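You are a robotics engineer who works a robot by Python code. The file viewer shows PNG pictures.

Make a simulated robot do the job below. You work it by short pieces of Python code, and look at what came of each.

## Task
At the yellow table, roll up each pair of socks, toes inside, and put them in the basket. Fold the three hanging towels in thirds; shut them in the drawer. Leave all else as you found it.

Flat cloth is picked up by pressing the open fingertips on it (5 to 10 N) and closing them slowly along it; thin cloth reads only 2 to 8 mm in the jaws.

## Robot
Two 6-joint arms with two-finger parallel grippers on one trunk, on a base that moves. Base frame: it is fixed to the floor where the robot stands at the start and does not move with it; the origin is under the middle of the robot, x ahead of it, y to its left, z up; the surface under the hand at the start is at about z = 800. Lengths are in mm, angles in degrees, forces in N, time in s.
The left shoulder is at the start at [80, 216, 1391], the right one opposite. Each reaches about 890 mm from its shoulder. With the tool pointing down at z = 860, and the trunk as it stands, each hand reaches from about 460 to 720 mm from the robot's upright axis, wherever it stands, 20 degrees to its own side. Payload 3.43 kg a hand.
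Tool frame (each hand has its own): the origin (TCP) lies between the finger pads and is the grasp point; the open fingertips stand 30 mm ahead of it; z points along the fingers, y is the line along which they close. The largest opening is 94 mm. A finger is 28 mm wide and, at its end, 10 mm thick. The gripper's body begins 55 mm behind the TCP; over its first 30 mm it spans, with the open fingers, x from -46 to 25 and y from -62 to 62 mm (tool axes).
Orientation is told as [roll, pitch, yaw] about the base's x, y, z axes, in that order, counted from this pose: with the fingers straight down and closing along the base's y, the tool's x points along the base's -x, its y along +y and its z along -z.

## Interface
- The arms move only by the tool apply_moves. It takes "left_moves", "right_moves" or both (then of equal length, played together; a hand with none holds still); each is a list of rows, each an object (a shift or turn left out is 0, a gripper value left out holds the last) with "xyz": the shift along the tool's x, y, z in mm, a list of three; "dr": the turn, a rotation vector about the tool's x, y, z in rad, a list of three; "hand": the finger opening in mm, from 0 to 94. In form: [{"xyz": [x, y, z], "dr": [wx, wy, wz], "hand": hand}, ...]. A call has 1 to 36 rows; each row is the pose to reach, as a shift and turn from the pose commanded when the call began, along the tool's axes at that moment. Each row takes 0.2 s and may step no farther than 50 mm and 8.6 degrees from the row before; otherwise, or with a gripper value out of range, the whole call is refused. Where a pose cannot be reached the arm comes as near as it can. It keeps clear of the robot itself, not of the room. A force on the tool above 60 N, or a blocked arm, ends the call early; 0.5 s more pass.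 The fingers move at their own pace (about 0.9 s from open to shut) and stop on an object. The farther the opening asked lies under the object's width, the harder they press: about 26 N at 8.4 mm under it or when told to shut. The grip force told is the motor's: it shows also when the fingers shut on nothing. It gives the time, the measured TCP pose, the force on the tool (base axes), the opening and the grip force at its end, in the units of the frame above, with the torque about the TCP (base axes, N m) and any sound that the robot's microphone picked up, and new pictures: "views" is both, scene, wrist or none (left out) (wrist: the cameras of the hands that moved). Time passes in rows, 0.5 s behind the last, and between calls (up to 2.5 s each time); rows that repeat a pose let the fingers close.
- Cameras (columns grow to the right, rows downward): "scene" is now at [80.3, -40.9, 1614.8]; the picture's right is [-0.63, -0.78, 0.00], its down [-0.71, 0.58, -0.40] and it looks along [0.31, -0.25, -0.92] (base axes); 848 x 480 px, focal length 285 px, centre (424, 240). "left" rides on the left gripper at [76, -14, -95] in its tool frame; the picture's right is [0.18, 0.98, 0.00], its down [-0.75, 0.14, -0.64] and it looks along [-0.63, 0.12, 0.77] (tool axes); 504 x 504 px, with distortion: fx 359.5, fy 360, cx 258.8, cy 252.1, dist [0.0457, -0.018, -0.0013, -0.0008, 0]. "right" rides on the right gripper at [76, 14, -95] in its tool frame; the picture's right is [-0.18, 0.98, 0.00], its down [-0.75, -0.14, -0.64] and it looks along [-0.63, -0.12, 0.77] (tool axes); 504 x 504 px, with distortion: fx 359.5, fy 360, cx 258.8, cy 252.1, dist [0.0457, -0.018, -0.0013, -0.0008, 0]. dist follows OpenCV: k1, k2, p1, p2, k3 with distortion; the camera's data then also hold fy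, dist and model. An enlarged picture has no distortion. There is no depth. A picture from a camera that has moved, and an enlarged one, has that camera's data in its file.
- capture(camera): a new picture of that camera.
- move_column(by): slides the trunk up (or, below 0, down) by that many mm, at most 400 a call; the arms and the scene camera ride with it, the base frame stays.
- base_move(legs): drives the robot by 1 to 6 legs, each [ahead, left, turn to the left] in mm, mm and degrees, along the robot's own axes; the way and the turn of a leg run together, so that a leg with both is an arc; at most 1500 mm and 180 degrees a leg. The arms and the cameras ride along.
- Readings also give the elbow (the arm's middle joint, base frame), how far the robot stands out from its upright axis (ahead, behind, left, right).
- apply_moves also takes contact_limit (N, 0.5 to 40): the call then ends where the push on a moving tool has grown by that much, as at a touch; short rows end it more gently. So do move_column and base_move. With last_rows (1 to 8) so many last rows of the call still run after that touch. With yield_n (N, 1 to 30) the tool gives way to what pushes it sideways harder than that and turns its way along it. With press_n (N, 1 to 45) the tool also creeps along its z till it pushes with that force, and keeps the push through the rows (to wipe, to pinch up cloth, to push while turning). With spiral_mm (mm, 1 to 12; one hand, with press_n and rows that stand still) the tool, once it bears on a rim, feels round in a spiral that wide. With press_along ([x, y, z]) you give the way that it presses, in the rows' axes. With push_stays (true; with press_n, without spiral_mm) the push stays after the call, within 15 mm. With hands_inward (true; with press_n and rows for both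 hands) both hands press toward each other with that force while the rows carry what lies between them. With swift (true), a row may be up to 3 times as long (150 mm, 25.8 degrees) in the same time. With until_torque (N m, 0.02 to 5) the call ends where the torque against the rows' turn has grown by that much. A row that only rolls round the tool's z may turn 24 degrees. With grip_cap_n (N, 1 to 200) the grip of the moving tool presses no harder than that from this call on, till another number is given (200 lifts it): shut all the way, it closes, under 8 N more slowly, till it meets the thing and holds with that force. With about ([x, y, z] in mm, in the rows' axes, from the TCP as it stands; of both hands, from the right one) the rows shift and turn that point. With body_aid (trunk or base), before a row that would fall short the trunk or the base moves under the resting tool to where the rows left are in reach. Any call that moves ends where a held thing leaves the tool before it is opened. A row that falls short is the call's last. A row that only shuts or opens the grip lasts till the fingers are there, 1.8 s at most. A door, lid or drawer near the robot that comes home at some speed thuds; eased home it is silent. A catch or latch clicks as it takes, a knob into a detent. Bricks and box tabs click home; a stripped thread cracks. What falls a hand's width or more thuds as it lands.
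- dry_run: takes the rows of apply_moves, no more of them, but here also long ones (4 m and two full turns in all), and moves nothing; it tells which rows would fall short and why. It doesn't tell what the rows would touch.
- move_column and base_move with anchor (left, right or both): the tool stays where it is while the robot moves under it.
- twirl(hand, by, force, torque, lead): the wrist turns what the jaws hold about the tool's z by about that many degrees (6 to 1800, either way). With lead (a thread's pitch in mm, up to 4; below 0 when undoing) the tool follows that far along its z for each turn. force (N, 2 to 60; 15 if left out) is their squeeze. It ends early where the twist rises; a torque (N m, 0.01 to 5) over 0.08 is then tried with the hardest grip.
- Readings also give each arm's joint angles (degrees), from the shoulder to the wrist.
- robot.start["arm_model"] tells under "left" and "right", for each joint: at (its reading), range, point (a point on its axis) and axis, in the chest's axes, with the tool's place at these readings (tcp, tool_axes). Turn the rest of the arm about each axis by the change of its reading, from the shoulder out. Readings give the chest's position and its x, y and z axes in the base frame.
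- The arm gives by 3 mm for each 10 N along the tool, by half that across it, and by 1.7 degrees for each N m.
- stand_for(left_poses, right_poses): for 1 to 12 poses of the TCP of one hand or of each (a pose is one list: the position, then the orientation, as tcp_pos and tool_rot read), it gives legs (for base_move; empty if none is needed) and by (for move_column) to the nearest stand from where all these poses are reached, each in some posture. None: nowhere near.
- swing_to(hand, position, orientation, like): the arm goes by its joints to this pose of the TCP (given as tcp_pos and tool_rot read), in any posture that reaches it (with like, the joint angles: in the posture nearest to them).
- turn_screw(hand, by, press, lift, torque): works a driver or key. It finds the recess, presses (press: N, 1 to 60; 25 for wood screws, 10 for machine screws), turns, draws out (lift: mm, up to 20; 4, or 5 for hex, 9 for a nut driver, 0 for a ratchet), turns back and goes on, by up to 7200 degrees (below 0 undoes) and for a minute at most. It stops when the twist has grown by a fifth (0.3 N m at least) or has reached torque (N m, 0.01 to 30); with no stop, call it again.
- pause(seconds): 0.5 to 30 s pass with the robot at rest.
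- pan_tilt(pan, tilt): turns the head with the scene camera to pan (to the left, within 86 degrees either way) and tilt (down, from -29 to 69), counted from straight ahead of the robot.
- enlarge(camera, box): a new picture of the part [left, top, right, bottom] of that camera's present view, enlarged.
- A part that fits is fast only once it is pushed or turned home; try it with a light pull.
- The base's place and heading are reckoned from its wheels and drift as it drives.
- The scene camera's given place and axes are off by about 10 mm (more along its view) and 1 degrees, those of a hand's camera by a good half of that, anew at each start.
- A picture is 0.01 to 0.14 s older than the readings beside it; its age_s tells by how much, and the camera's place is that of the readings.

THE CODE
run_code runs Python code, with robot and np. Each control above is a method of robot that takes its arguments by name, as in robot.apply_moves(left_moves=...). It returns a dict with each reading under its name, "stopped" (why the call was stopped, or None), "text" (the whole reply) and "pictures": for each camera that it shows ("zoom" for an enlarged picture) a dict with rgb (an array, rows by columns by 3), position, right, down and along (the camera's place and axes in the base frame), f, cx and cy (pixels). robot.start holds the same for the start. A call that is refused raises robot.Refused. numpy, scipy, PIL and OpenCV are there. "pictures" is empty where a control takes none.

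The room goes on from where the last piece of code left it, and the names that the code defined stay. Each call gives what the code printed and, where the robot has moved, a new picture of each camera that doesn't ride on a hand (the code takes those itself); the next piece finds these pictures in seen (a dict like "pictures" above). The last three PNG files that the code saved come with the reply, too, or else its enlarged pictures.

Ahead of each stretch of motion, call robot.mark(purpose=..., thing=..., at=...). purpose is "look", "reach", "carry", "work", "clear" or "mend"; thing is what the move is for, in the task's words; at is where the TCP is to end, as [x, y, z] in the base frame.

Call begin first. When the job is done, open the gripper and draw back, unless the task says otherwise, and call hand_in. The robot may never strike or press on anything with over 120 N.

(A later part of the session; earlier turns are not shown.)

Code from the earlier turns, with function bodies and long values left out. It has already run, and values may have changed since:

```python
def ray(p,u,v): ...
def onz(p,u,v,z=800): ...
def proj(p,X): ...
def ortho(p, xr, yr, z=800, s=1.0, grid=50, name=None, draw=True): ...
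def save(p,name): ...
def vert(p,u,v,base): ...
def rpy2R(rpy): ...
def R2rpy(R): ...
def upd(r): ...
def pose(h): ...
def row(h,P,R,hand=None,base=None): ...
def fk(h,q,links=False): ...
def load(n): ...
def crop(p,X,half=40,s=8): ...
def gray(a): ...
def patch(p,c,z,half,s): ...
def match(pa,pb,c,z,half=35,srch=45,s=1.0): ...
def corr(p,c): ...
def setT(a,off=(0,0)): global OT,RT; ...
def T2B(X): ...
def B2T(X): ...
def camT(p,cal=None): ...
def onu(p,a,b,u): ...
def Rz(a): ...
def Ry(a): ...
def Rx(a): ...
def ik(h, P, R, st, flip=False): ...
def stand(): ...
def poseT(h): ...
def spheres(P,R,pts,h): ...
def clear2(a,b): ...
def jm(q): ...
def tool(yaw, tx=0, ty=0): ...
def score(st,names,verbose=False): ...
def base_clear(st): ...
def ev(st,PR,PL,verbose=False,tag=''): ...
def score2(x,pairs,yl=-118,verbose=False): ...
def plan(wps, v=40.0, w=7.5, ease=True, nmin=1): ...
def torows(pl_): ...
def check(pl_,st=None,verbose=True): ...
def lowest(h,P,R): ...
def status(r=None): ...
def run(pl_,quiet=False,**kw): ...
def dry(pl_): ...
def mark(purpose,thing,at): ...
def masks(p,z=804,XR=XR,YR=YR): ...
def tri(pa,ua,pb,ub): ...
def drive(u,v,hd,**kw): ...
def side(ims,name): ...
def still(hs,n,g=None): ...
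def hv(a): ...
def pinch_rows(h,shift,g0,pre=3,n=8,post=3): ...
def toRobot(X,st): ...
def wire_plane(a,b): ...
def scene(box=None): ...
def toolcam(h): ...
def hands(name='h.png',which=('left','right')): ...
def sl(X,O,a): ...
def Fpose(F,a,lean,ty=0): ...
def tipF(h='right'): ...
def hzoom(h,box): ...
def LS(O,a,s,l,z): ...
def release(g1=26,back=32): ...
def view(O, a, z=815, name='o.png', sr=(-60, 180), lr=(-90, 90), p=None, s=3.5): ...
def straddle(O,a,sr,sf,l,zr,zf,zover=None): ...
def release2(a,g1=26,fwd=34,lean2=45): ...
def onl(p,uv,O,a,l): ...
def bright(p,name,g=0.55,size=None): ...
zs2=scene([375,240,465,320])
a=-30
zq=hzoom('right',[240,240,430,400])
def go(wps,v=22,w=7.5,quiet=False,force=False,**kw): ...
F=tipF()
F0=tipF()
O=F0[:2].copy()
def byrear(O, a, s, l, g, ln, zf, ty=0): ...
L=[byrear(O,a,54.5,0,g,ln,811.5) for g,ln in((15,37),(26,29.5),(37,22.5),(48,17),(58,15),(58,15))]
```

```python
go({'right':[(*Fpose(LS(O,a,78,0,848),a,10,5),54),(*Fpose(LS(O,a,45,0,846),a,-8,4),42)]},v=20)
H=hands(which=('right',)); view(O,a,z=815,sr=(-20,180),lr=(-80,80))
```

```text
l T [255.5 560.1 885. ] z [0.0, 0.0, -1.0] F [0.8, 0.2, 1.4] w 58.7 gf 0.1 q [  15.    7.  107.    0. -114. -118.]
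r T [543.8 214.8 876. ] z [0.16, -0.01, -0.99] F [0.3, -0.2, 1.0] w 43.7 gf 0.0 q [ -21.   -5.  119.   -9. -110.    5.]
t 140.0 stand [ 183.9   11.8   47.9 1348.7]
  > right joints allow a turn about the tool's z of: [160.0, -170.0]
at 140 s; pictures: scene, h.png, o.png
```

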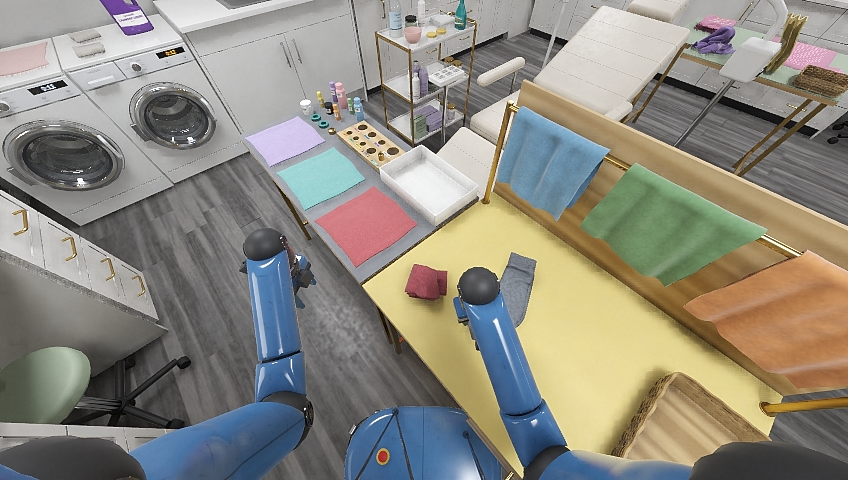

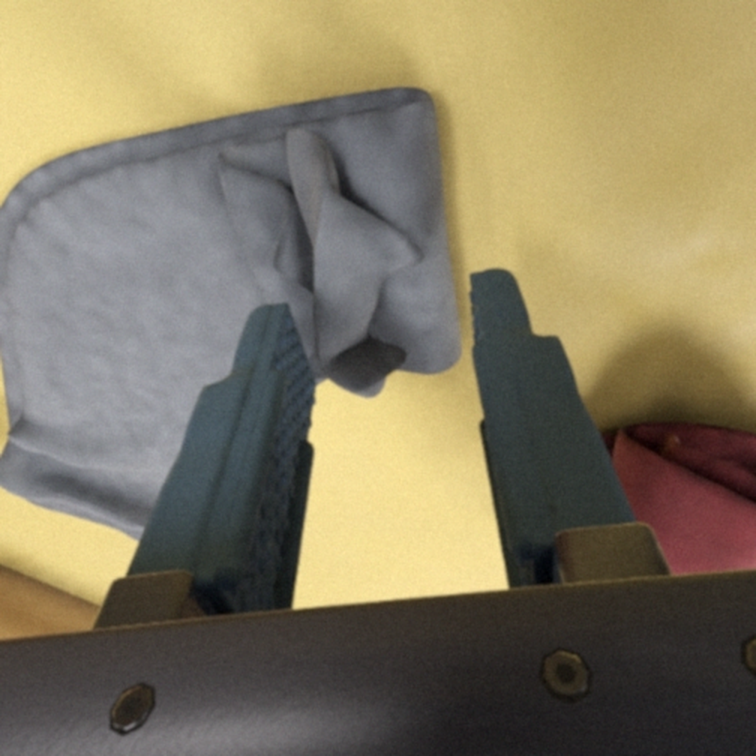

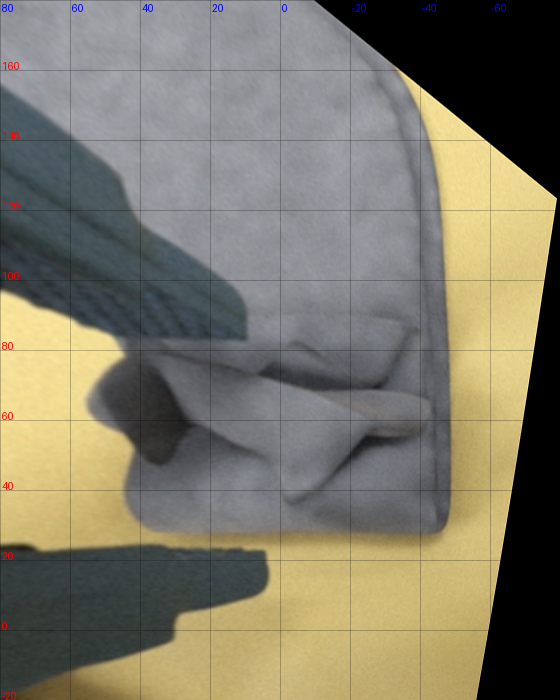

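```python
r=upd(robot.move_column(by=70,anchor='right')); status(r)
def pinch_rear(O,a,sr,sf,l,zf0,zf1,zr=803,zover=None,w_end=9):
    wp=[straddle(O,a,sr,sf,l,zr,zf0)]
    if zover: wp=[straddle(O,a,sr,sf,l,zr,zf0,zover)]+wp
    go({'right':wp},v=22,quiet=True)
    n=max(3,int(round((sf-sr-13)/7))); L=[straddle(O,a,sr+(sf-13-sr)*k/n,sf,l,zr+0.5*k/n,zf0+(zf1-zf0)*k/n) for k in range(1,n+1)]
    P,R,_=straddle(O,a,sf-w_end,sf,l,zr+1.5,zf1-0.5); L+=[(P,R,0)]*4
    return run({'right':L})
mark('work','grey socks',LS(O,a,54,0,836))
pinch_rear(O,a,22,58,-1,812.5,810); H=hands(which=('right',))
```

```text
l T [255.3 560.6 954.4] z [0.0, 0.0, -1.0] F [0.7, 0.3, 0.9] w 58.7 gf 0.1 q [  15.    7.  107.    0. -114. -118.]
r T [543.2 214.9 875.8] z [0.16, -0.01, -0.99] F [0.0, -0.7, 0.7] w 43.7 gf 0.1 q [-21.  -7. 108.  -8. -98.   7.]
t 141.7 stand [ 183.8   12.    47.9 1418.9]
l T [254.6 560.5 954.8] z [0.0, 0.0, -1.0] F [2.2, -0.8, 1.4] w 58.7 gf 0.1 q [  15.    7.  107.    0. -114. -118.]
r T [546.9 214.6 837.7] z [0.23, -0.13, -0.96] F [-2.5, 2.5, 4.8] w 6.4 gf 20.1 q [-24.  -4.  97. -15. -96.  11.]
t 144.3 stand [ 182.9   12.1   47.9 1418.9]
  > left_mean force: [2.15, -0.91, 1.52]
  > right_mean force: [-2.56, 2.63, 4.94]
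  > right joints allow a turn about the tool's z of: [160.0, -180.0]
at 144 s; pictures: scene, h.png
```

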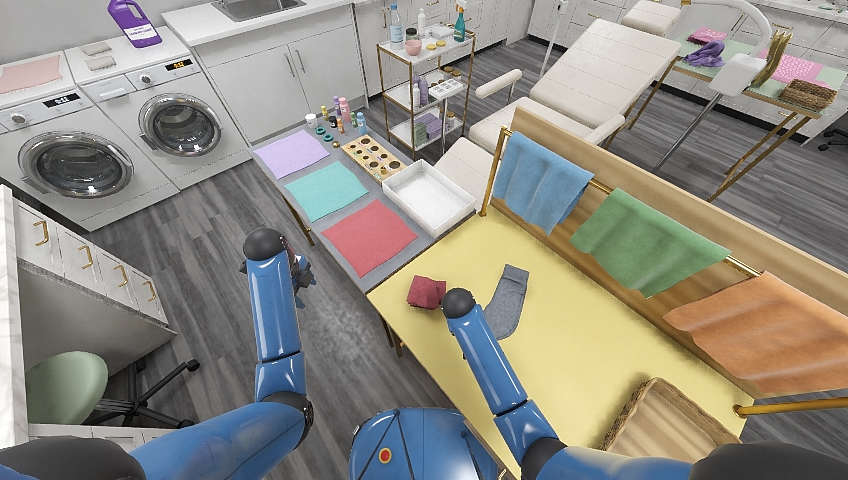

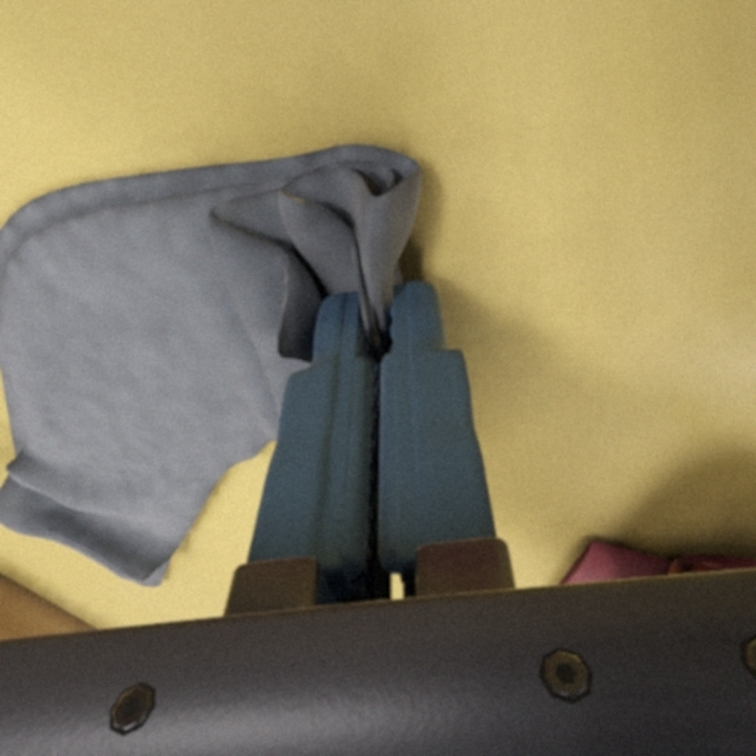

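```python
F0=tipF(); Fd=F0+hv(173)*72; Fd[2]=816; O=Fd[:2].copy(); b=-14
go({'right':[(*Fpose(F0+hv(173)*6+[0,0,8],a,-13),0),(*Fpose(Fd,a,-10),0)]},v=18,quiet=True)
wp=[(4,834,-28,3),(18,850,-23,18),(44,855,-14,36),(70,844,-4,48),(84,829,2,52)]
go({'right':[(*Fpose(LS(O,b,s,0,z),hd,ln),0) for s,z,hd,ln in wp]},v=15)
H=hands(which=('right',)); zs2=scene([425,265,525,355]); bright(zs2,'z2.png',g=0.8)
```

```text
right rows 12 joint margins [ 77.  58.  39. 129.  -3. 123.] slack 51 elbow low 999 body low 832
arm-arm 243
Traceback (most recent call last):
  File "code78", line 5, in <module>
    go({'right':[(*Fpose(LS(O,b,s,0,z),hd,ln),0) for s,z,hd,ln in wp]},v=15)
    ~~^^^^^^^^^^^^^^^^^^^^^^^^^^^^^^^^^^^^^^^^^^^^^^^^^^^^^^^^^^^^^^^^^^^^^^
  File "code73", line 6, in go
    check(pl_); raise RuntimeError('not run: '+d[:300])
                ^^^^^^^^^^^^^^^^^^^^^^^^^^^^^^^^^^^^^^^
RuntimeError: not run: right hand would fall short: row 9, 10, 11, 12 (row 9: joint 5 at its end (1 is at the shoulder); short by 7.0 mm and 3.0 degrees; the last pose is in reach with the trunk moved by 50.0 mm; with body_aid the robot looks for a place from which the rows are in reach)
at 146 s; pictures: scene
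```

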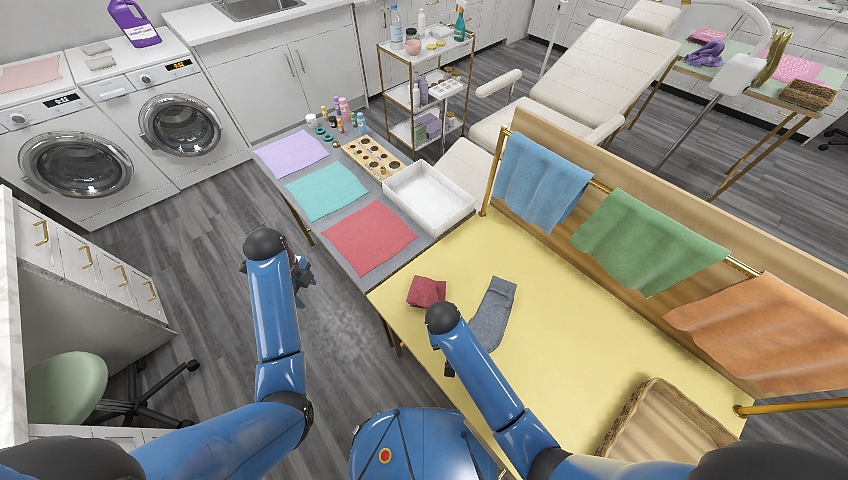

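```python
wp=[(4,834,-28,3,0),(18,850,-23,18,2),(44,855,-14,34,6),(70,844,-4,44,8),(84,829,2,47,7)]
go({'right':[(*Fpose(LS(O,b,s,0,z),hd,ln,ty),0) for s,z,hd,ln,ty in wp]},v=15)
H=hands(which=('right',)); zs2=scene([425,265,525,365]); bright(zs2,'z2.png',g=0.8)
```

```text
l T [255.3 560.6 954.8] z [0.0, 0.0, -1.0] F [-1.3, -0.5, 0.5] w 58.7 gf 0.0 q [  15.    7.  107.    0. -114. -118.]
r T [586.  196.9 848.5] z [-0.73, 0.09, -0.68] F [0.3, -0.1, 3.3] w 5.6 gf 18.9 q [  11.   12.   69.   34. -115.  -47.]
t 148.6 stand [ 183.9   12.3   47.9 1418.9]
  > right joints allow a turn about the tool's z of: [220.0, -120.0]
at 149 s; pictures: scene, h.png, z2.png
```

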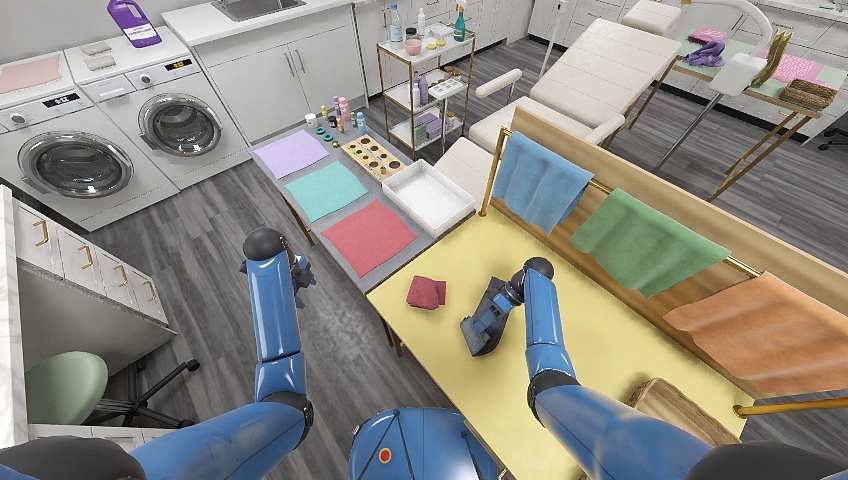

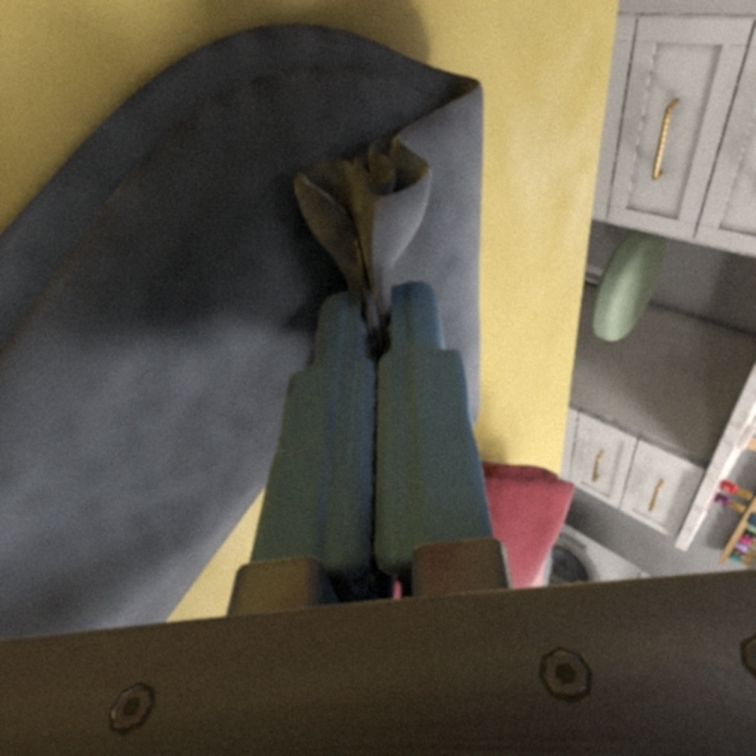

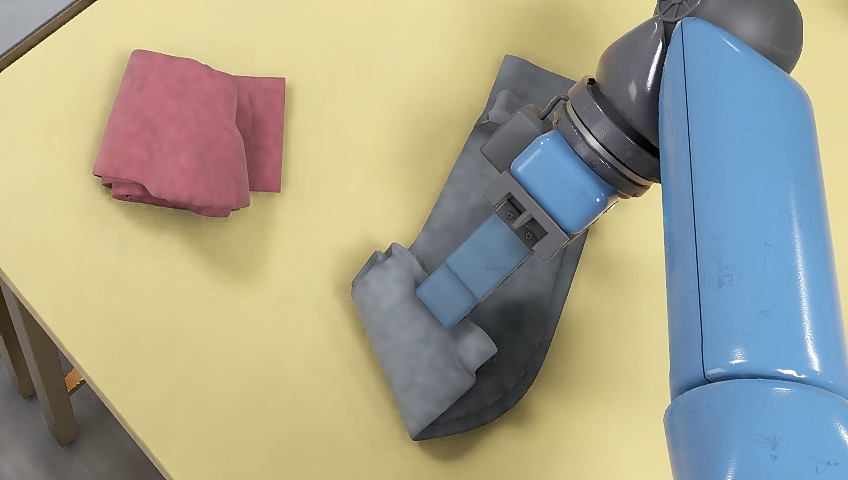

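```python
O=tipF()[:2].copy(); a=2
L=[byrear(O,a,-2,0,g,ln,zf,ty) for g,ln,zf,ty in((14,40,816,6),(25,32.5,814,5),(36,25,813,4),(47,19,812.5,3),(54,17,812.5,3),(54,17,812.5,3))]
run({'right':L},quiet=True)
go({'right':[(*Fpose(LS(O,a,22,0,852),a,11,5),52),(*Fpose(LS(O,a,-18,-4,850),-10,-8,6),46)]},v=20)
H=hands(which=('right',)); view(O,a,z=820,sr=(-90,130),lr=(-90,90))
```

```text
l T [255.4 560.6 954.8] z [0.0, 0.0, -1.0] F [0.6, 1.1, 2.6] w 58.7 gf 0.1 q [  15.    7.  107.    0. -114. -118.]
r T [541.8 192.6 879.2] z [0.15, 0.08, -0.99] F [0.5, 0.4, 1.2] w 45.9 gf 0.1 q [-18. -13. 114.  -6. -93. -16.]
t 151.8 stand [ 184.    12.2   47.9 1418.9]
  > right joints allow a turn about the tool's z of: [180.0, -150.0]
at 152 s; pictures: scene, h.png, o.png
```

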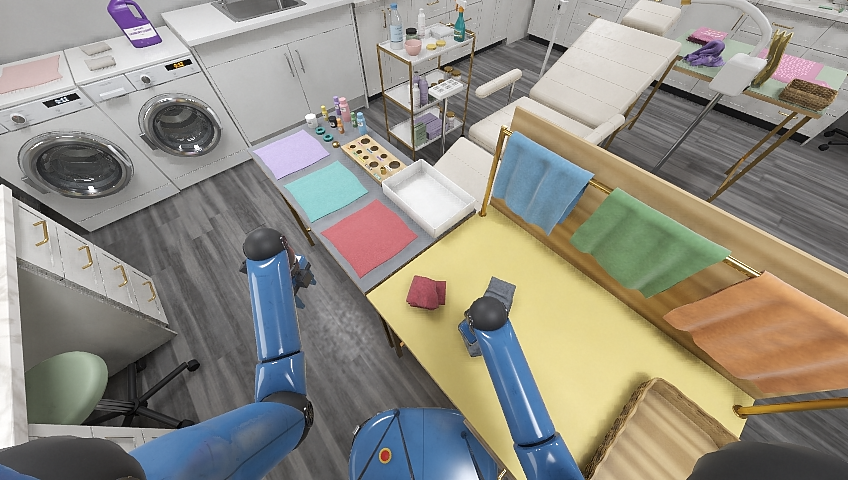

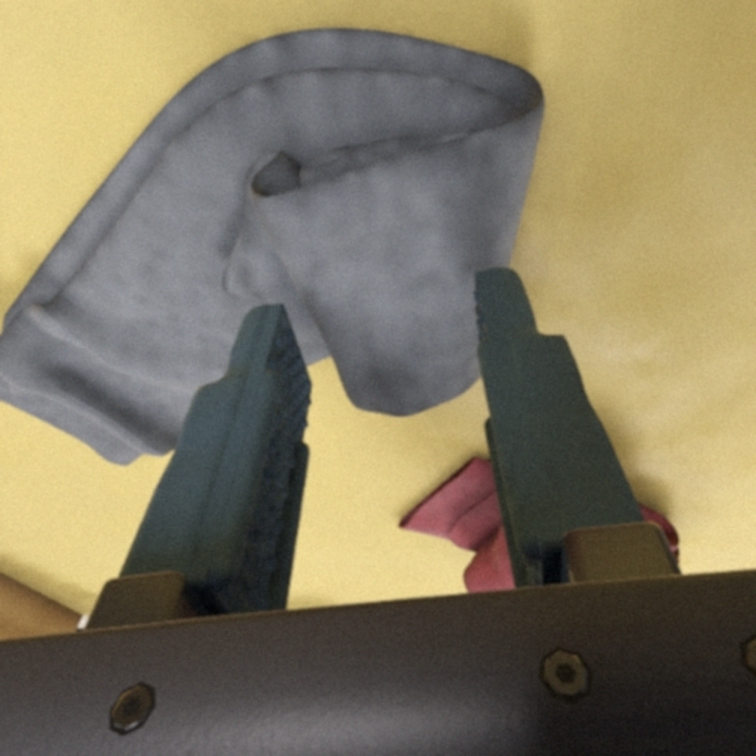

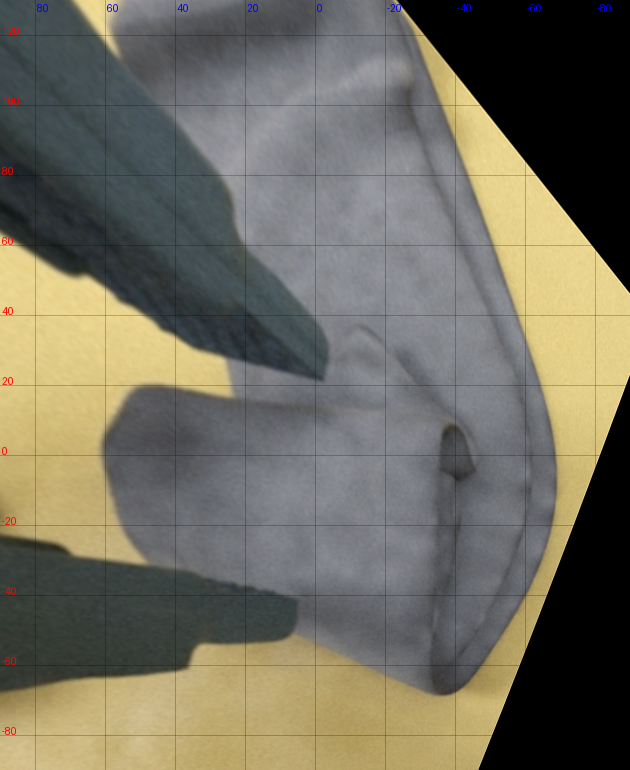

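```python
O=LS(O,a,-52,0,0)[:2]; a=-17
pinch_rear(O,a,-9,31,0,814,810.5)
F0=tipF(); print(F0)
go({'right':[(*Fpose(F0+hv(150)*6+[0,0,8],a-2,-13),0),(*Fpose([478,240,817],a-24,-10),0)]},v=16,w=6)
H=hands(which=('right',)); F0=tipF(); view(F0,-10,z=812,sr=(-40,240),lr=(-100,100),s=3)
```

```text
l T [254.6 560.3 955. ] z [0.0, 0.0, -1.0] F [0.5, 1.0, 2.5] w 58.7 gf 0.1 q [  15.    7.  107.    0. -114. -118.]
r T [528.  193.  838.1] z [0.28, -0.08, -0.96] F [-1.8, 1.4, 6.5] w 9.7 gf 25.4 q [-27. -10. 103. -17. -93.   1.]
t 154.8 stand [ 183.    11.7   47.9 1418.9]
  > left_mean force: [0.51, 1.09, 2.44]
  > right_mean force: [-2.45, 1.25, 6.56]
  > right joints allow a turn about the tool's z of: [170.0, -170.0]
[536.3 190.5 809.4]
l T [255.1 560.7 954.8] z [0.0, 0.0, -1.0] F [1.7, 1.2, 1.5] w 58.7 gf 0.0 q [  15.    7.  107.   -0. -114. -118.]
r T [475.4 243.7 844.2] z [0.13, -0.12, -0.98] F [0.3, -0.8, 1.2] w 9.2 gf 25.8 q [ -34.   -2.   97.   -8. -100.   31.]
t 156.6 stand [ 183.8   12.3   47.9 1418.9]
  > right joints allow a turn about the tool's z of: [140.0, -200.0]
at 157 s; pictures: scene, h.png, o.png
```

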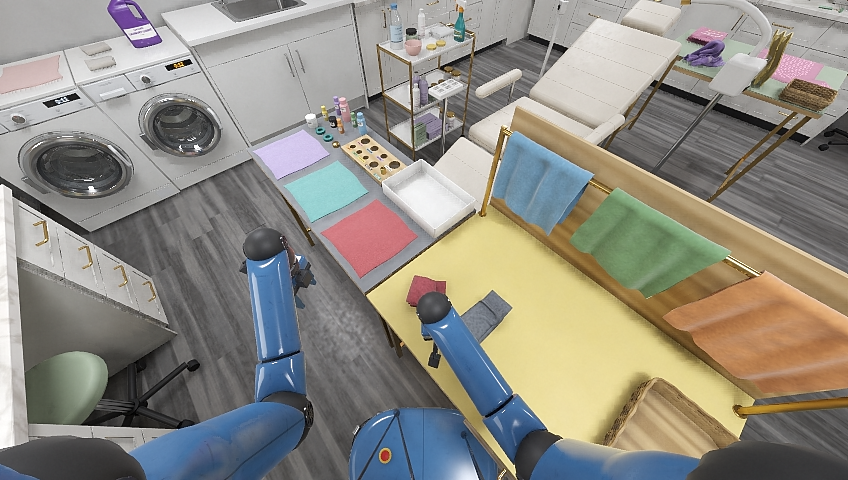

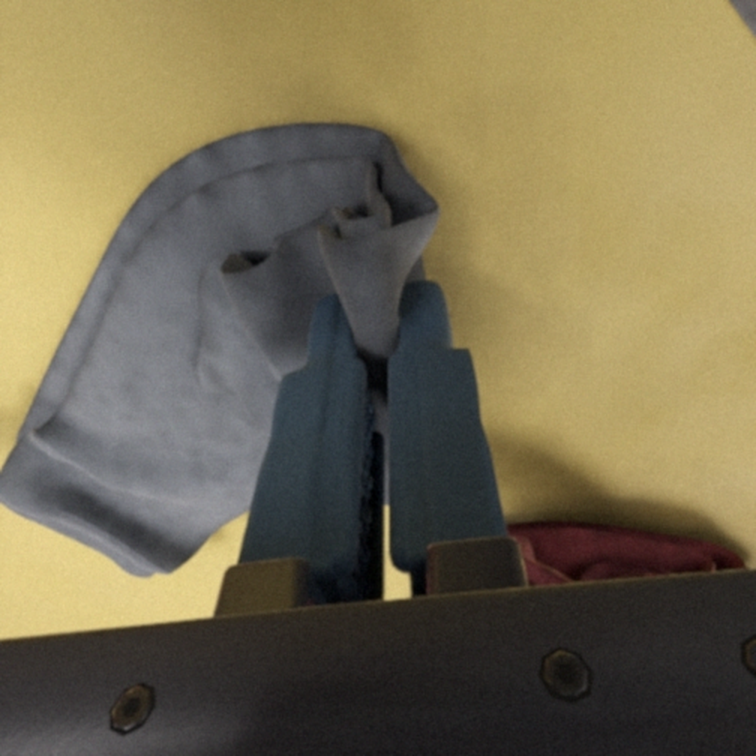

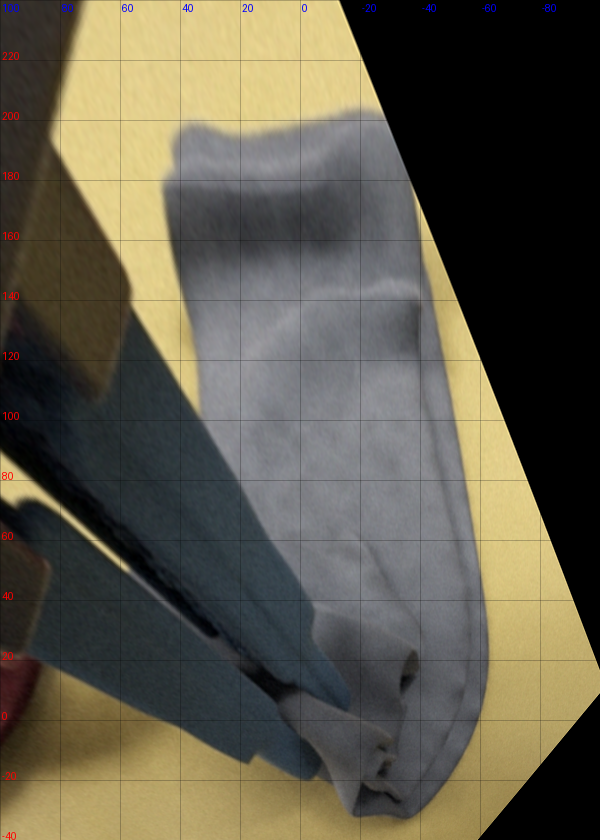

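```python
O=F0[:2].copy(); b=-17
wp=[(3,836,-38,3,0),(18,855,-31,18,0),(46,862,-18,34,4),(76,852,-4,45,7),(93,833,5,48,7)]
go({'right':[(*Fpose(LS(O,b,s,0,z),hd,ln,ty),0) for s,z,hd,ln,ty in wp]},v=15)
H=hands(which=('right',)); zs2=scene([425,265,525,365]); bright(zs2,'z2.png',g=0.8)
```

```text
l T [255.1 560.5 954.9] z [0.0, 0.0, -1.0] F [1.2, 0.3, 1.4] w 58.7 gf 0.1 q [  15.    7.  107.    0. -114. -118.]
r T [589.9 209.5 852. ] z [-0.74, 0.07, -0.67] F [-0.1, -0.4, 3.2] w 9.1 gf 24.6 q [  10.   15.   65.   34. -115.  -48.]
t 159.8 stand [ 183.5   12.1   47.9 1418.9]
  > right joints allow a turn about the tool's z of: [220.0, -120.0]
at 160 s; pictures: scene, h.png, z2.png
```

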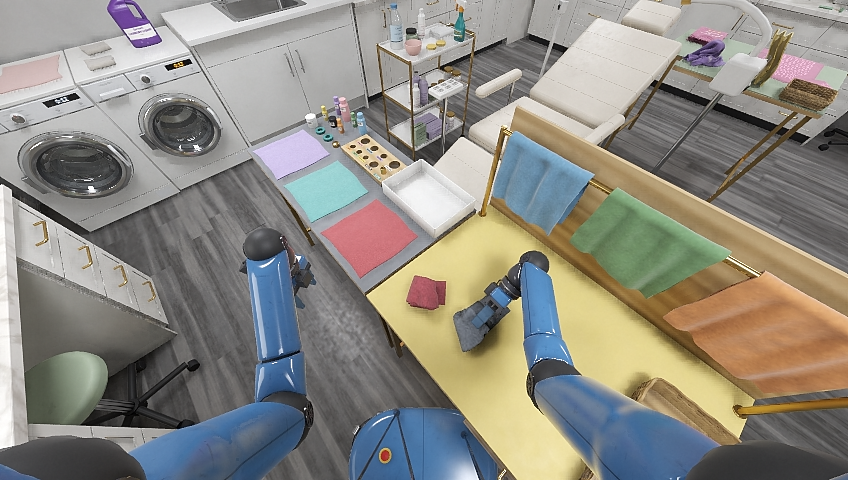

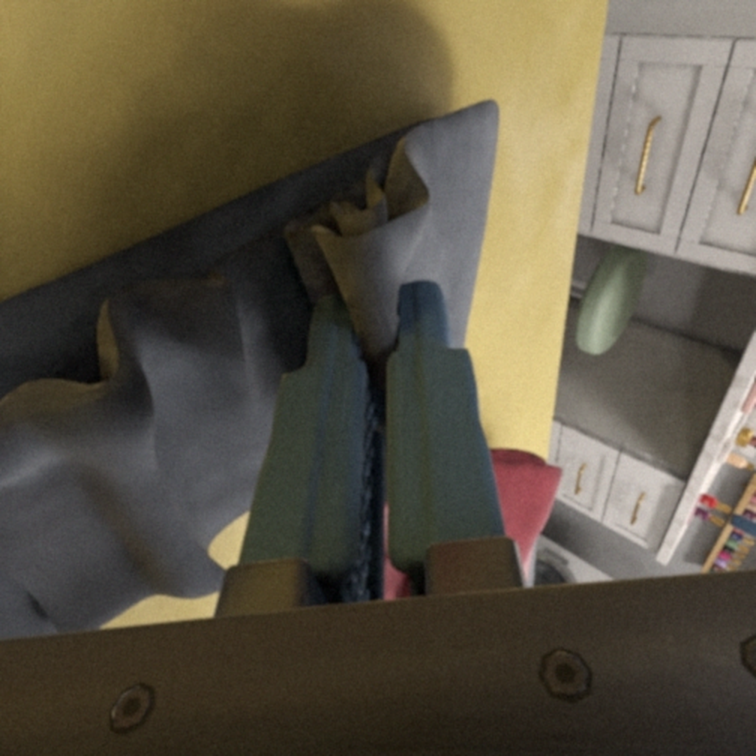

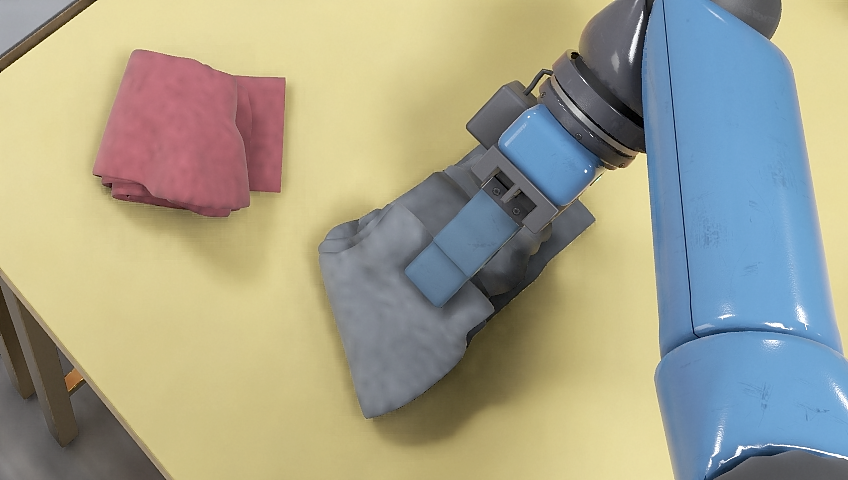

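```python
O=tipF()[:2].copy(); a=5
L=[byrear(O,a,-3,0,g,ln,zf,ty) for g,ln,zf,ty in((17,41,820,6),(27,34,819,5),(37,27,819,4),(46,22,820,3),(46,22,820,3))]
run({'right':L},quiet=True)
go({'right':[(*Fpose(LS(O,a,18,0,858),a,14,5),48),(*Fpose(LS(O,a,-28,-6,858),-12,-8,8),50)]},v=20)
H=hands(which=('right',)); view(O,0,z=822,sr=(-100,130),lr=(-90,90))
```

```text
l T [255.3 560.6 954.9] z [0.0, 0.0, -1.0] F [0.1, 0.6, 0.7] w 58.7 gf 0.0 q [  15.    7.  107.    0. -114. -118.]
r T [535.3 198.9 887.1] z [0.17, 0.11, -0.98] F [1.5, 0.6, 0.4] w 49.3 gf 0.0 q [-20. -13. 115.  -6. -92. -12.]
t 162.8 stand [ 183.8   12.    47.9 1418.9]
  > right joints allow a turn about the tool's z of: [180.0, -160.0]
at 163 s; pictures: scene, h.png, o.png
```

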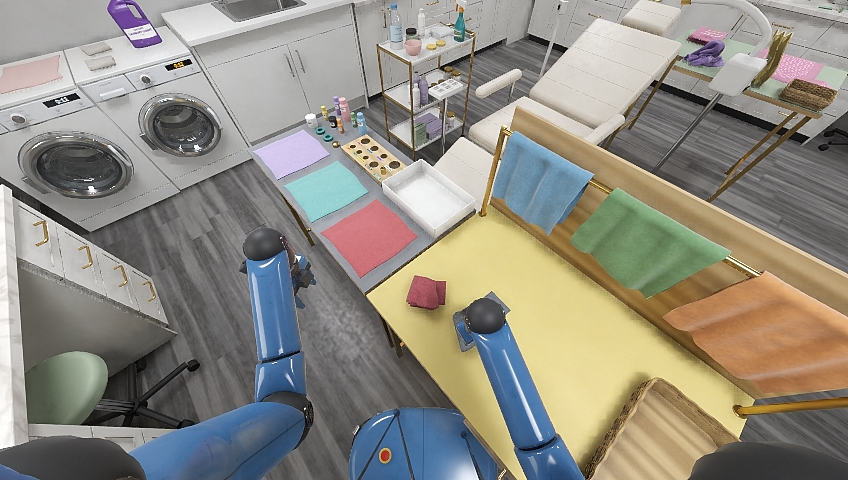

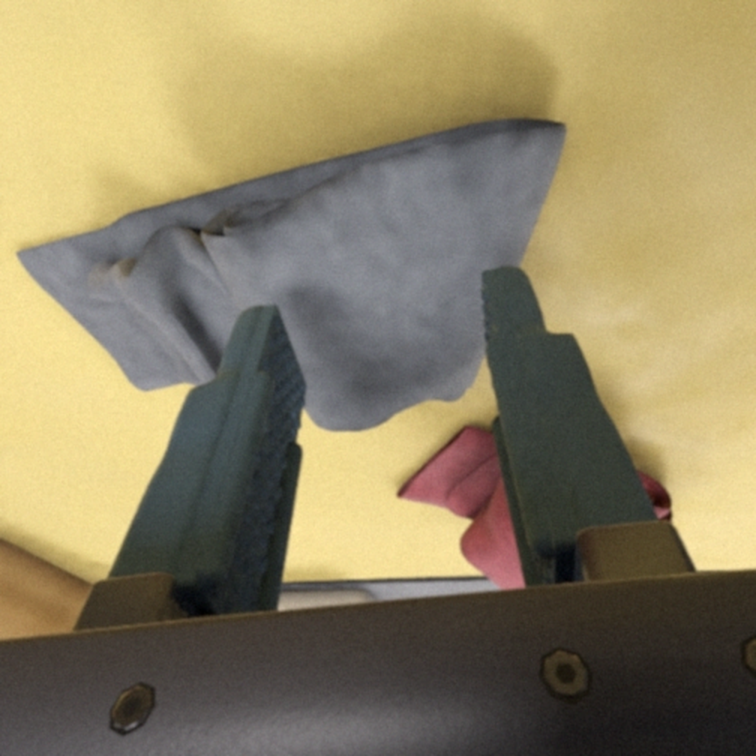

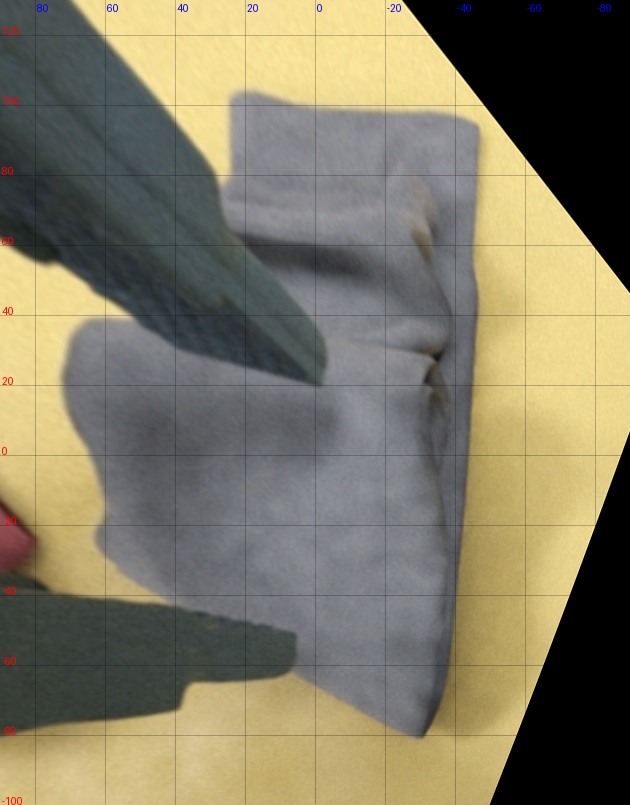

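```python
def pinpose(F,a,tx=-22,ty=28):
    R=tool(a,tx,ty); return np.array(F,float)-30*R[:,2],R
Fr=np.array([505,245,826.]); ar=-33
for dl in (30,36,42,50):
  for tx,ty in((-22,28),(-35,20)):
    Pr,Rr=Fpose(Fr,ar,60); Fl=Fr+hv(ar+90)*dl+hv(ar)*10; Fl[2]=820; Pl,Rl=pinpose(Fl,ar,tx,ty)
    rows={'right':[(Pr,Rr,15),(Pr,Rr,15),(Pr,Rr,15)],'left':[(*poseT('left'),0),(Pl+[-30,60,60],Rl,0),(Pl,Rl,0)]}
    print(dl,tx,ty,robot.dry_run(**torows(rows))['text'][:140])
print(ik('left',Pl,Rl,stand())[0],ik('right',Pr,Rr,stand())[0])
```

```text
30 -22 28 left hand would fall short: row 2 (row 2: joint 5 at its end (1 is at the shoulder); short by 292.0 mm and 40.0 degrees; another posture of 
30 -35 20 left hand would fall short: row 2, 3 (row 2: joint 5 at its end (1 is at the shoulder); short by 313.0 mm and 47.0 degrees; another posture 
36 -22 28 left hand would fall short: row 2 (row 2: joint 5 at its end (1 is at the shoulder); short by 292.0 mm and 40.0 degrees; another posture of 
36 -35 20 left hand would fall short: row 2, 3 (row 2: joint 5 at its end (1 is at the shoulder); short by 312.0 mm and 47.0 degrees; another posture 
42 -22 28 left hand would fall short: row 2 (row 2: joint 5 at its end (1 is at the shoulder); short by 291.0 mm and 40.0 degrees; another posture of 
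42 -35 20 left hand would fall short: row 2, 3 (row 2: joint 5 at its end (1 is at the shoulder); short by 312.0 mm and 47.0 degrees; another posture 
50 -22 28 left hand would fall short: row 2 (row 2: joint 5 at its end (1 is at the shoulder); short by 290.0 mm and 40.0 degrees; another posture of 
50 -35 20 left hand would fall short: row 2, 3 (row 2: joint 5 at its end (1 is at the shoulder); short by 311.0 mm and 47.0 degrees; another posture 
[-23.   31.1  42.1  35.2 -92.3 -56.2] [ 11.2   1.8  73.8  55.5 -99.6 -22.8]
at 163 s; pictures: scene
```

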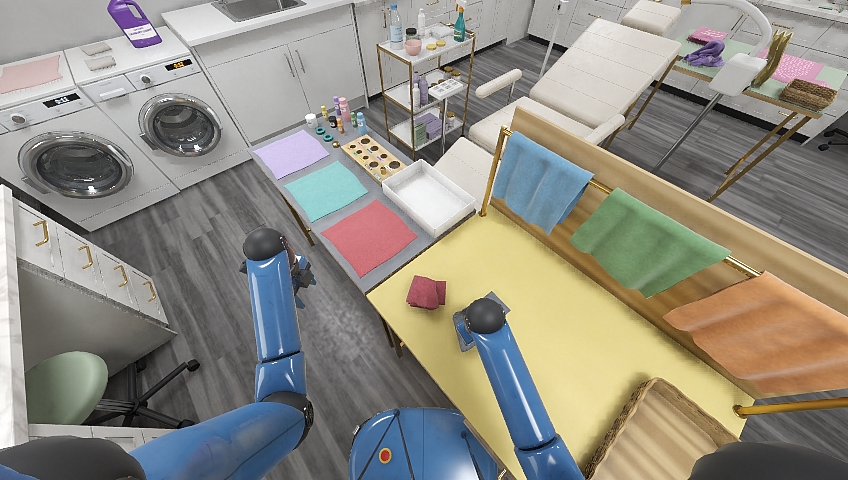

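```python
O=np.array([567.,212.]); print(sl(tipF(),O,0)); a=-8; l0=-14
mark('work','grey socks',LS(O,a,-42,l0,838))
PL,RL=poseT('left')
Ls=pinpose([380,440,872],-33)
go({'right':[straddle(O,a,-57,37,l0,828,814,852),straddle(O,a,-57,37,l0,826,812.5)],'left':[(PL+[40,-40,-45],tool(-48,-5,10),30),(*Ls,0)]},v=24,quiet=True)
L=[straddle(O,a,sr,sf,l0,zr,812) for sr,sf,zr in((-66,28,826),(-76,18,825),(-80,14,814),(-80,13,804),(-77,5,804),(-73,-3,804),(-69,-10,805),(-65,-16,805.5),(-62,-21,806))]
run({'right':L}); H=hands(which=('right',))
```

```text
[-27. -10.]
l T [373.5 455.4 897. ] z [0.21, -0.53, -0.82] F [1.6, 0.4, 1.2] w 0.0 gf 20.1 q [   6.   12.   84.   32. -113.  -74.]
r T [520.9 204.7 839.1] z [0.12, -0.02, -0.99] F [0.2, 1.0, -0.6] w 39.5 gf 0.1 q [-23.  -9. 104.  -7. -93. -12.]
t 167.3 stand [ 183.7   11.9   47.9 1418.9]
  > right joints allow a turn about the tool's z of: [180.0, -160.0]
at 167 s; pictures: scene, h.png
```

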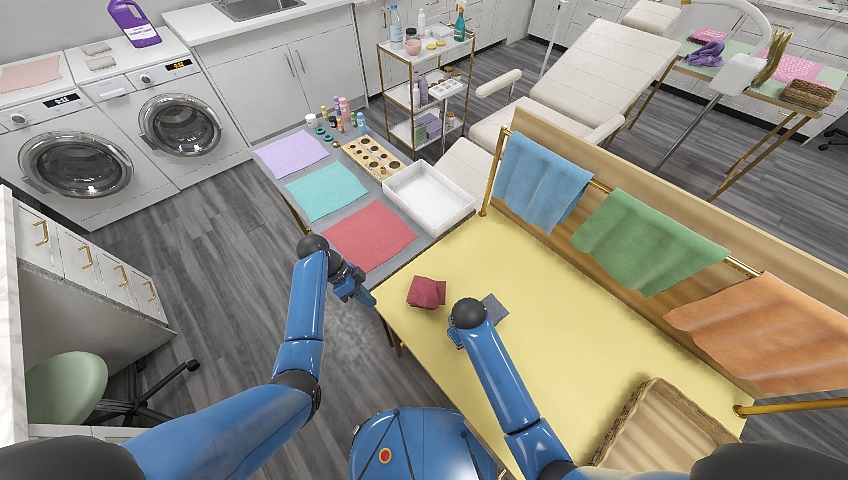

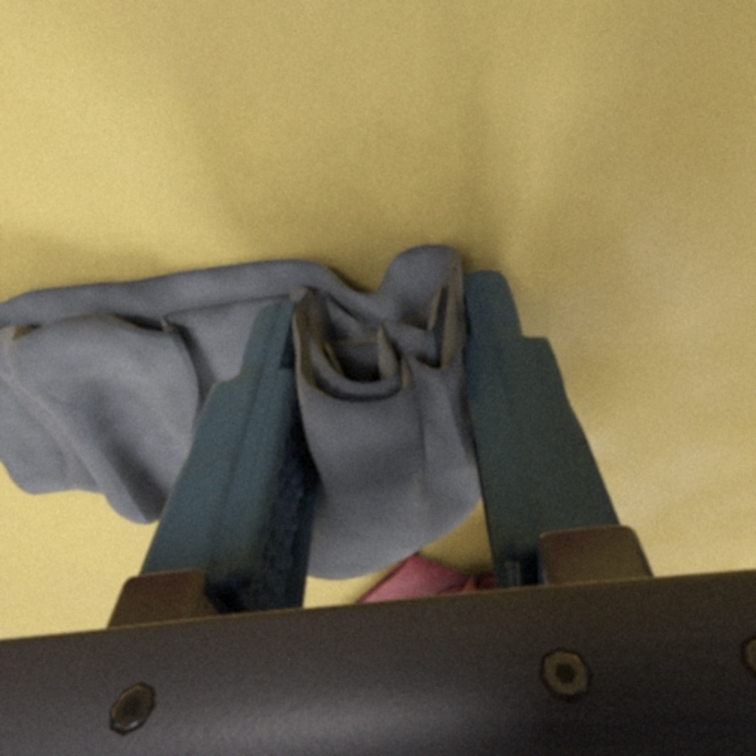

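```python
zq=hzoom('right',[170,140,340,310]); bright(zq,'z.png',g=0.6,size=(1008,1008))
zl=hzoom('left',[150,150,400,400]); bright(zl,'z2.png',g=0.8,size=(800,800))
view(O,a,z=808,sr=(-100,130),lr=(-90,90))
```

```text
at 167 s; pictures: z.png, z2.png, o.png
```

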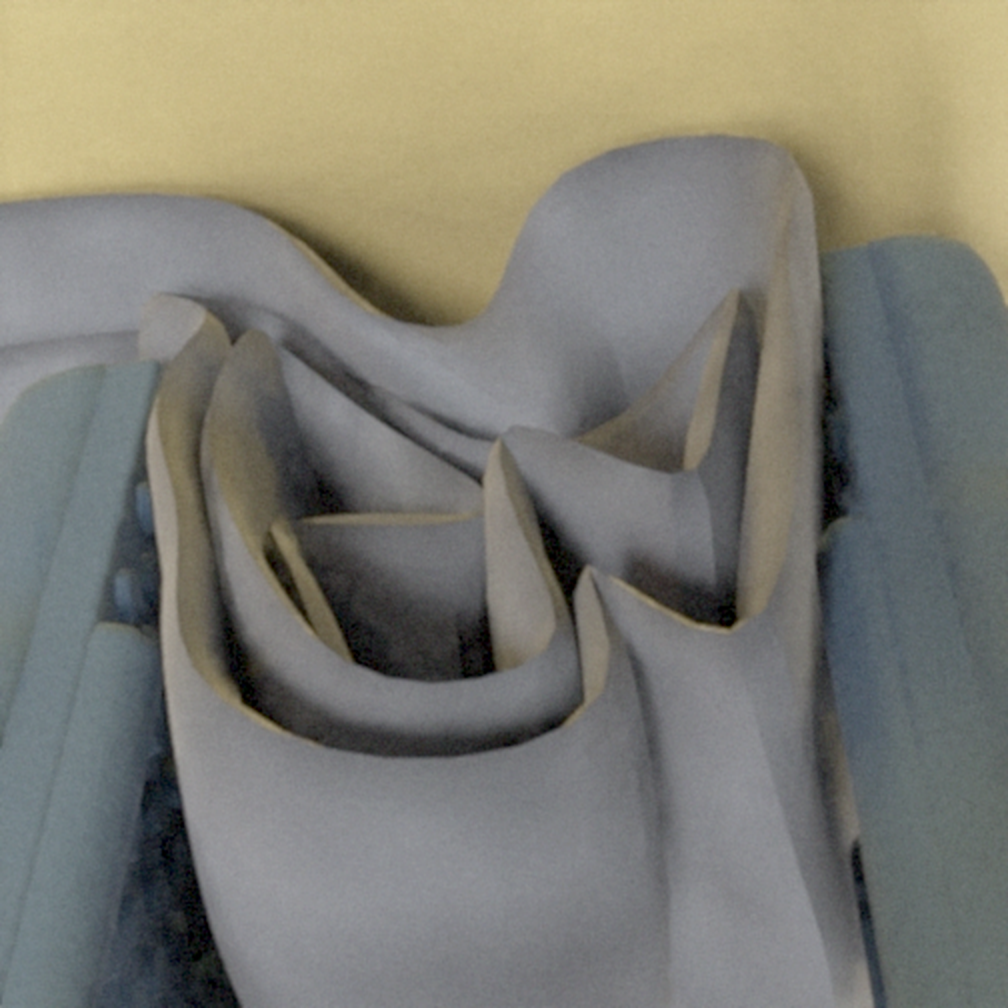

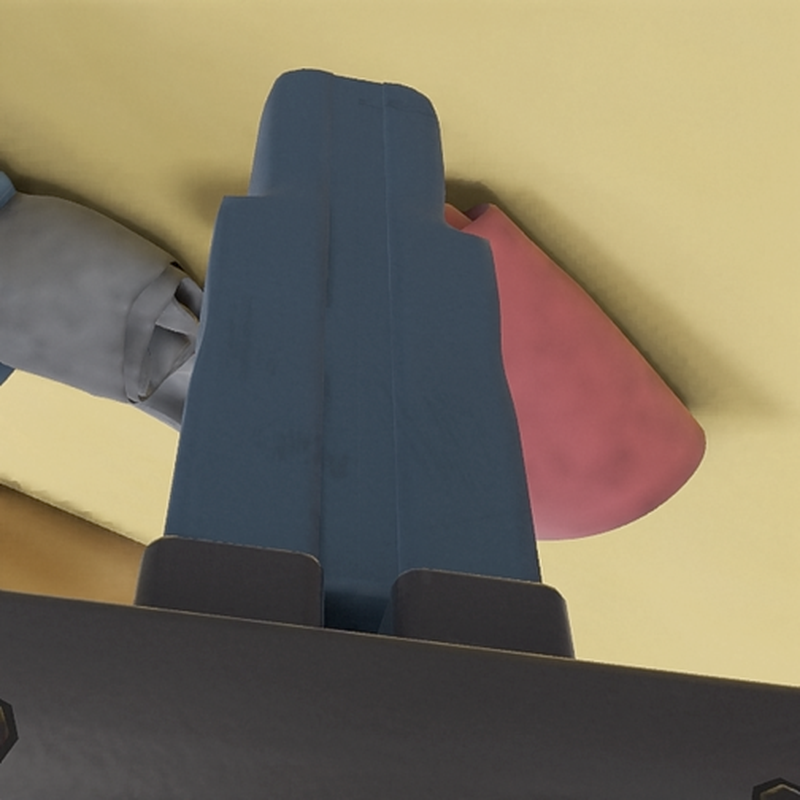

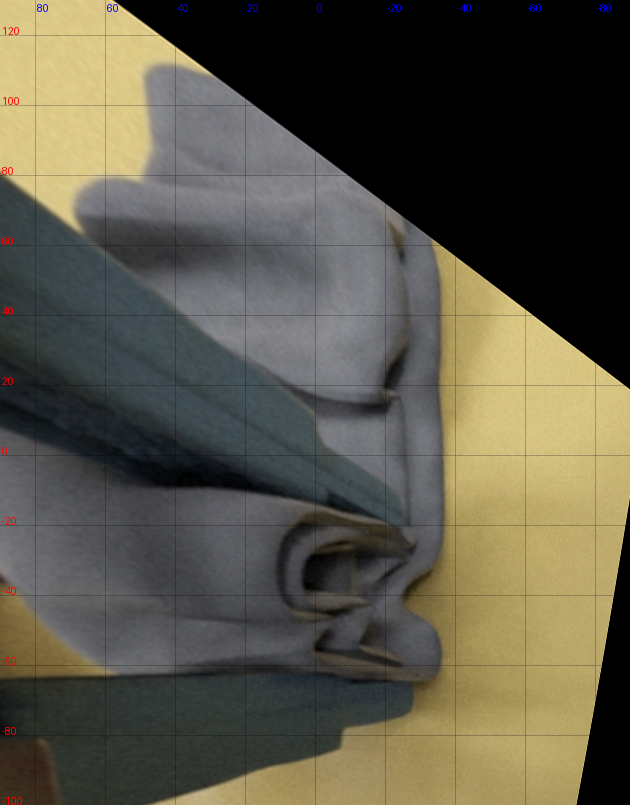

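```python
L=[straddle(O,a,sr,sf,l0,zr,812) for sr,sf,zr in((-59,-26,807),(-56,-31,808))]
P,R,_=straddle(O,a,-52,-36,l0,809,811.5); L+=[(P,R,0)]*4
run({'right':L}); H=hands(which=('right',),name='h0.png')
Fd=np.array([490,226,818.]); O=Fd[:2].copy(); a=-33
go({'right':[(*Fpose(Fd,a,0),0),(*Fpose(LS(O,a,7,0,832),a,22),0),(*Fpose(LS(O,a,20,0,836),a,46),0),(*Fpose(LS(O,a,30,0,829),a,68),0)]},v=16,w=7)
H=hands(which=('right',)); zs2=scene([420,275,520,375]); bright(zs2,'z2.png',g=0.8)
```

```text
l T [373.5 455.4 897. ] z [0.21, -0.53, -0.82] F [1.5, 0.3, 1.2] w 0.0 gf 20.1 q [   6.   12.   84.   32. -113.  -74.]
r T [518.7 205.2 839.9] z [0.09, -0.02, -1.0] F [0.5, -0.1, 0.1] w 16.9 gf 25.9 q [-22.  -9. 104.  -5. -94. -12.]
t 169.2 stand [ 183.8   12.    47.9 1418.9]
  > left_mean force: [1.61, 0.41, 1.19]
  > right_mean force: [0.5, 0.06, -0.04]
  > right joints allow a turn about the tool's z of: [180.0, -160.0]
l T [373.7 455.4 896.9] z [0.21, -0.53, -0.82] F [1.6, 0.4, 1.0] w 0.0 gf 20.6 q [   6.   12.   84.   32. -113.  -74.]
r T [538.5 194.2 839.8] z [-0.77, 0.51, -0.38] F [-1.1, -2.2, 3.7] w 15.4 gf 23.1 q [  19.    3.   68.   58. -106.  -30.]
t 172.6 stand [ 184.    12.1   47.9 1418.9]
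  > right joints allow a turn about the tool's z of: [200.0, -140.0]
at 174 s; pictures: scene, h0.png, h.png, z2.png
```

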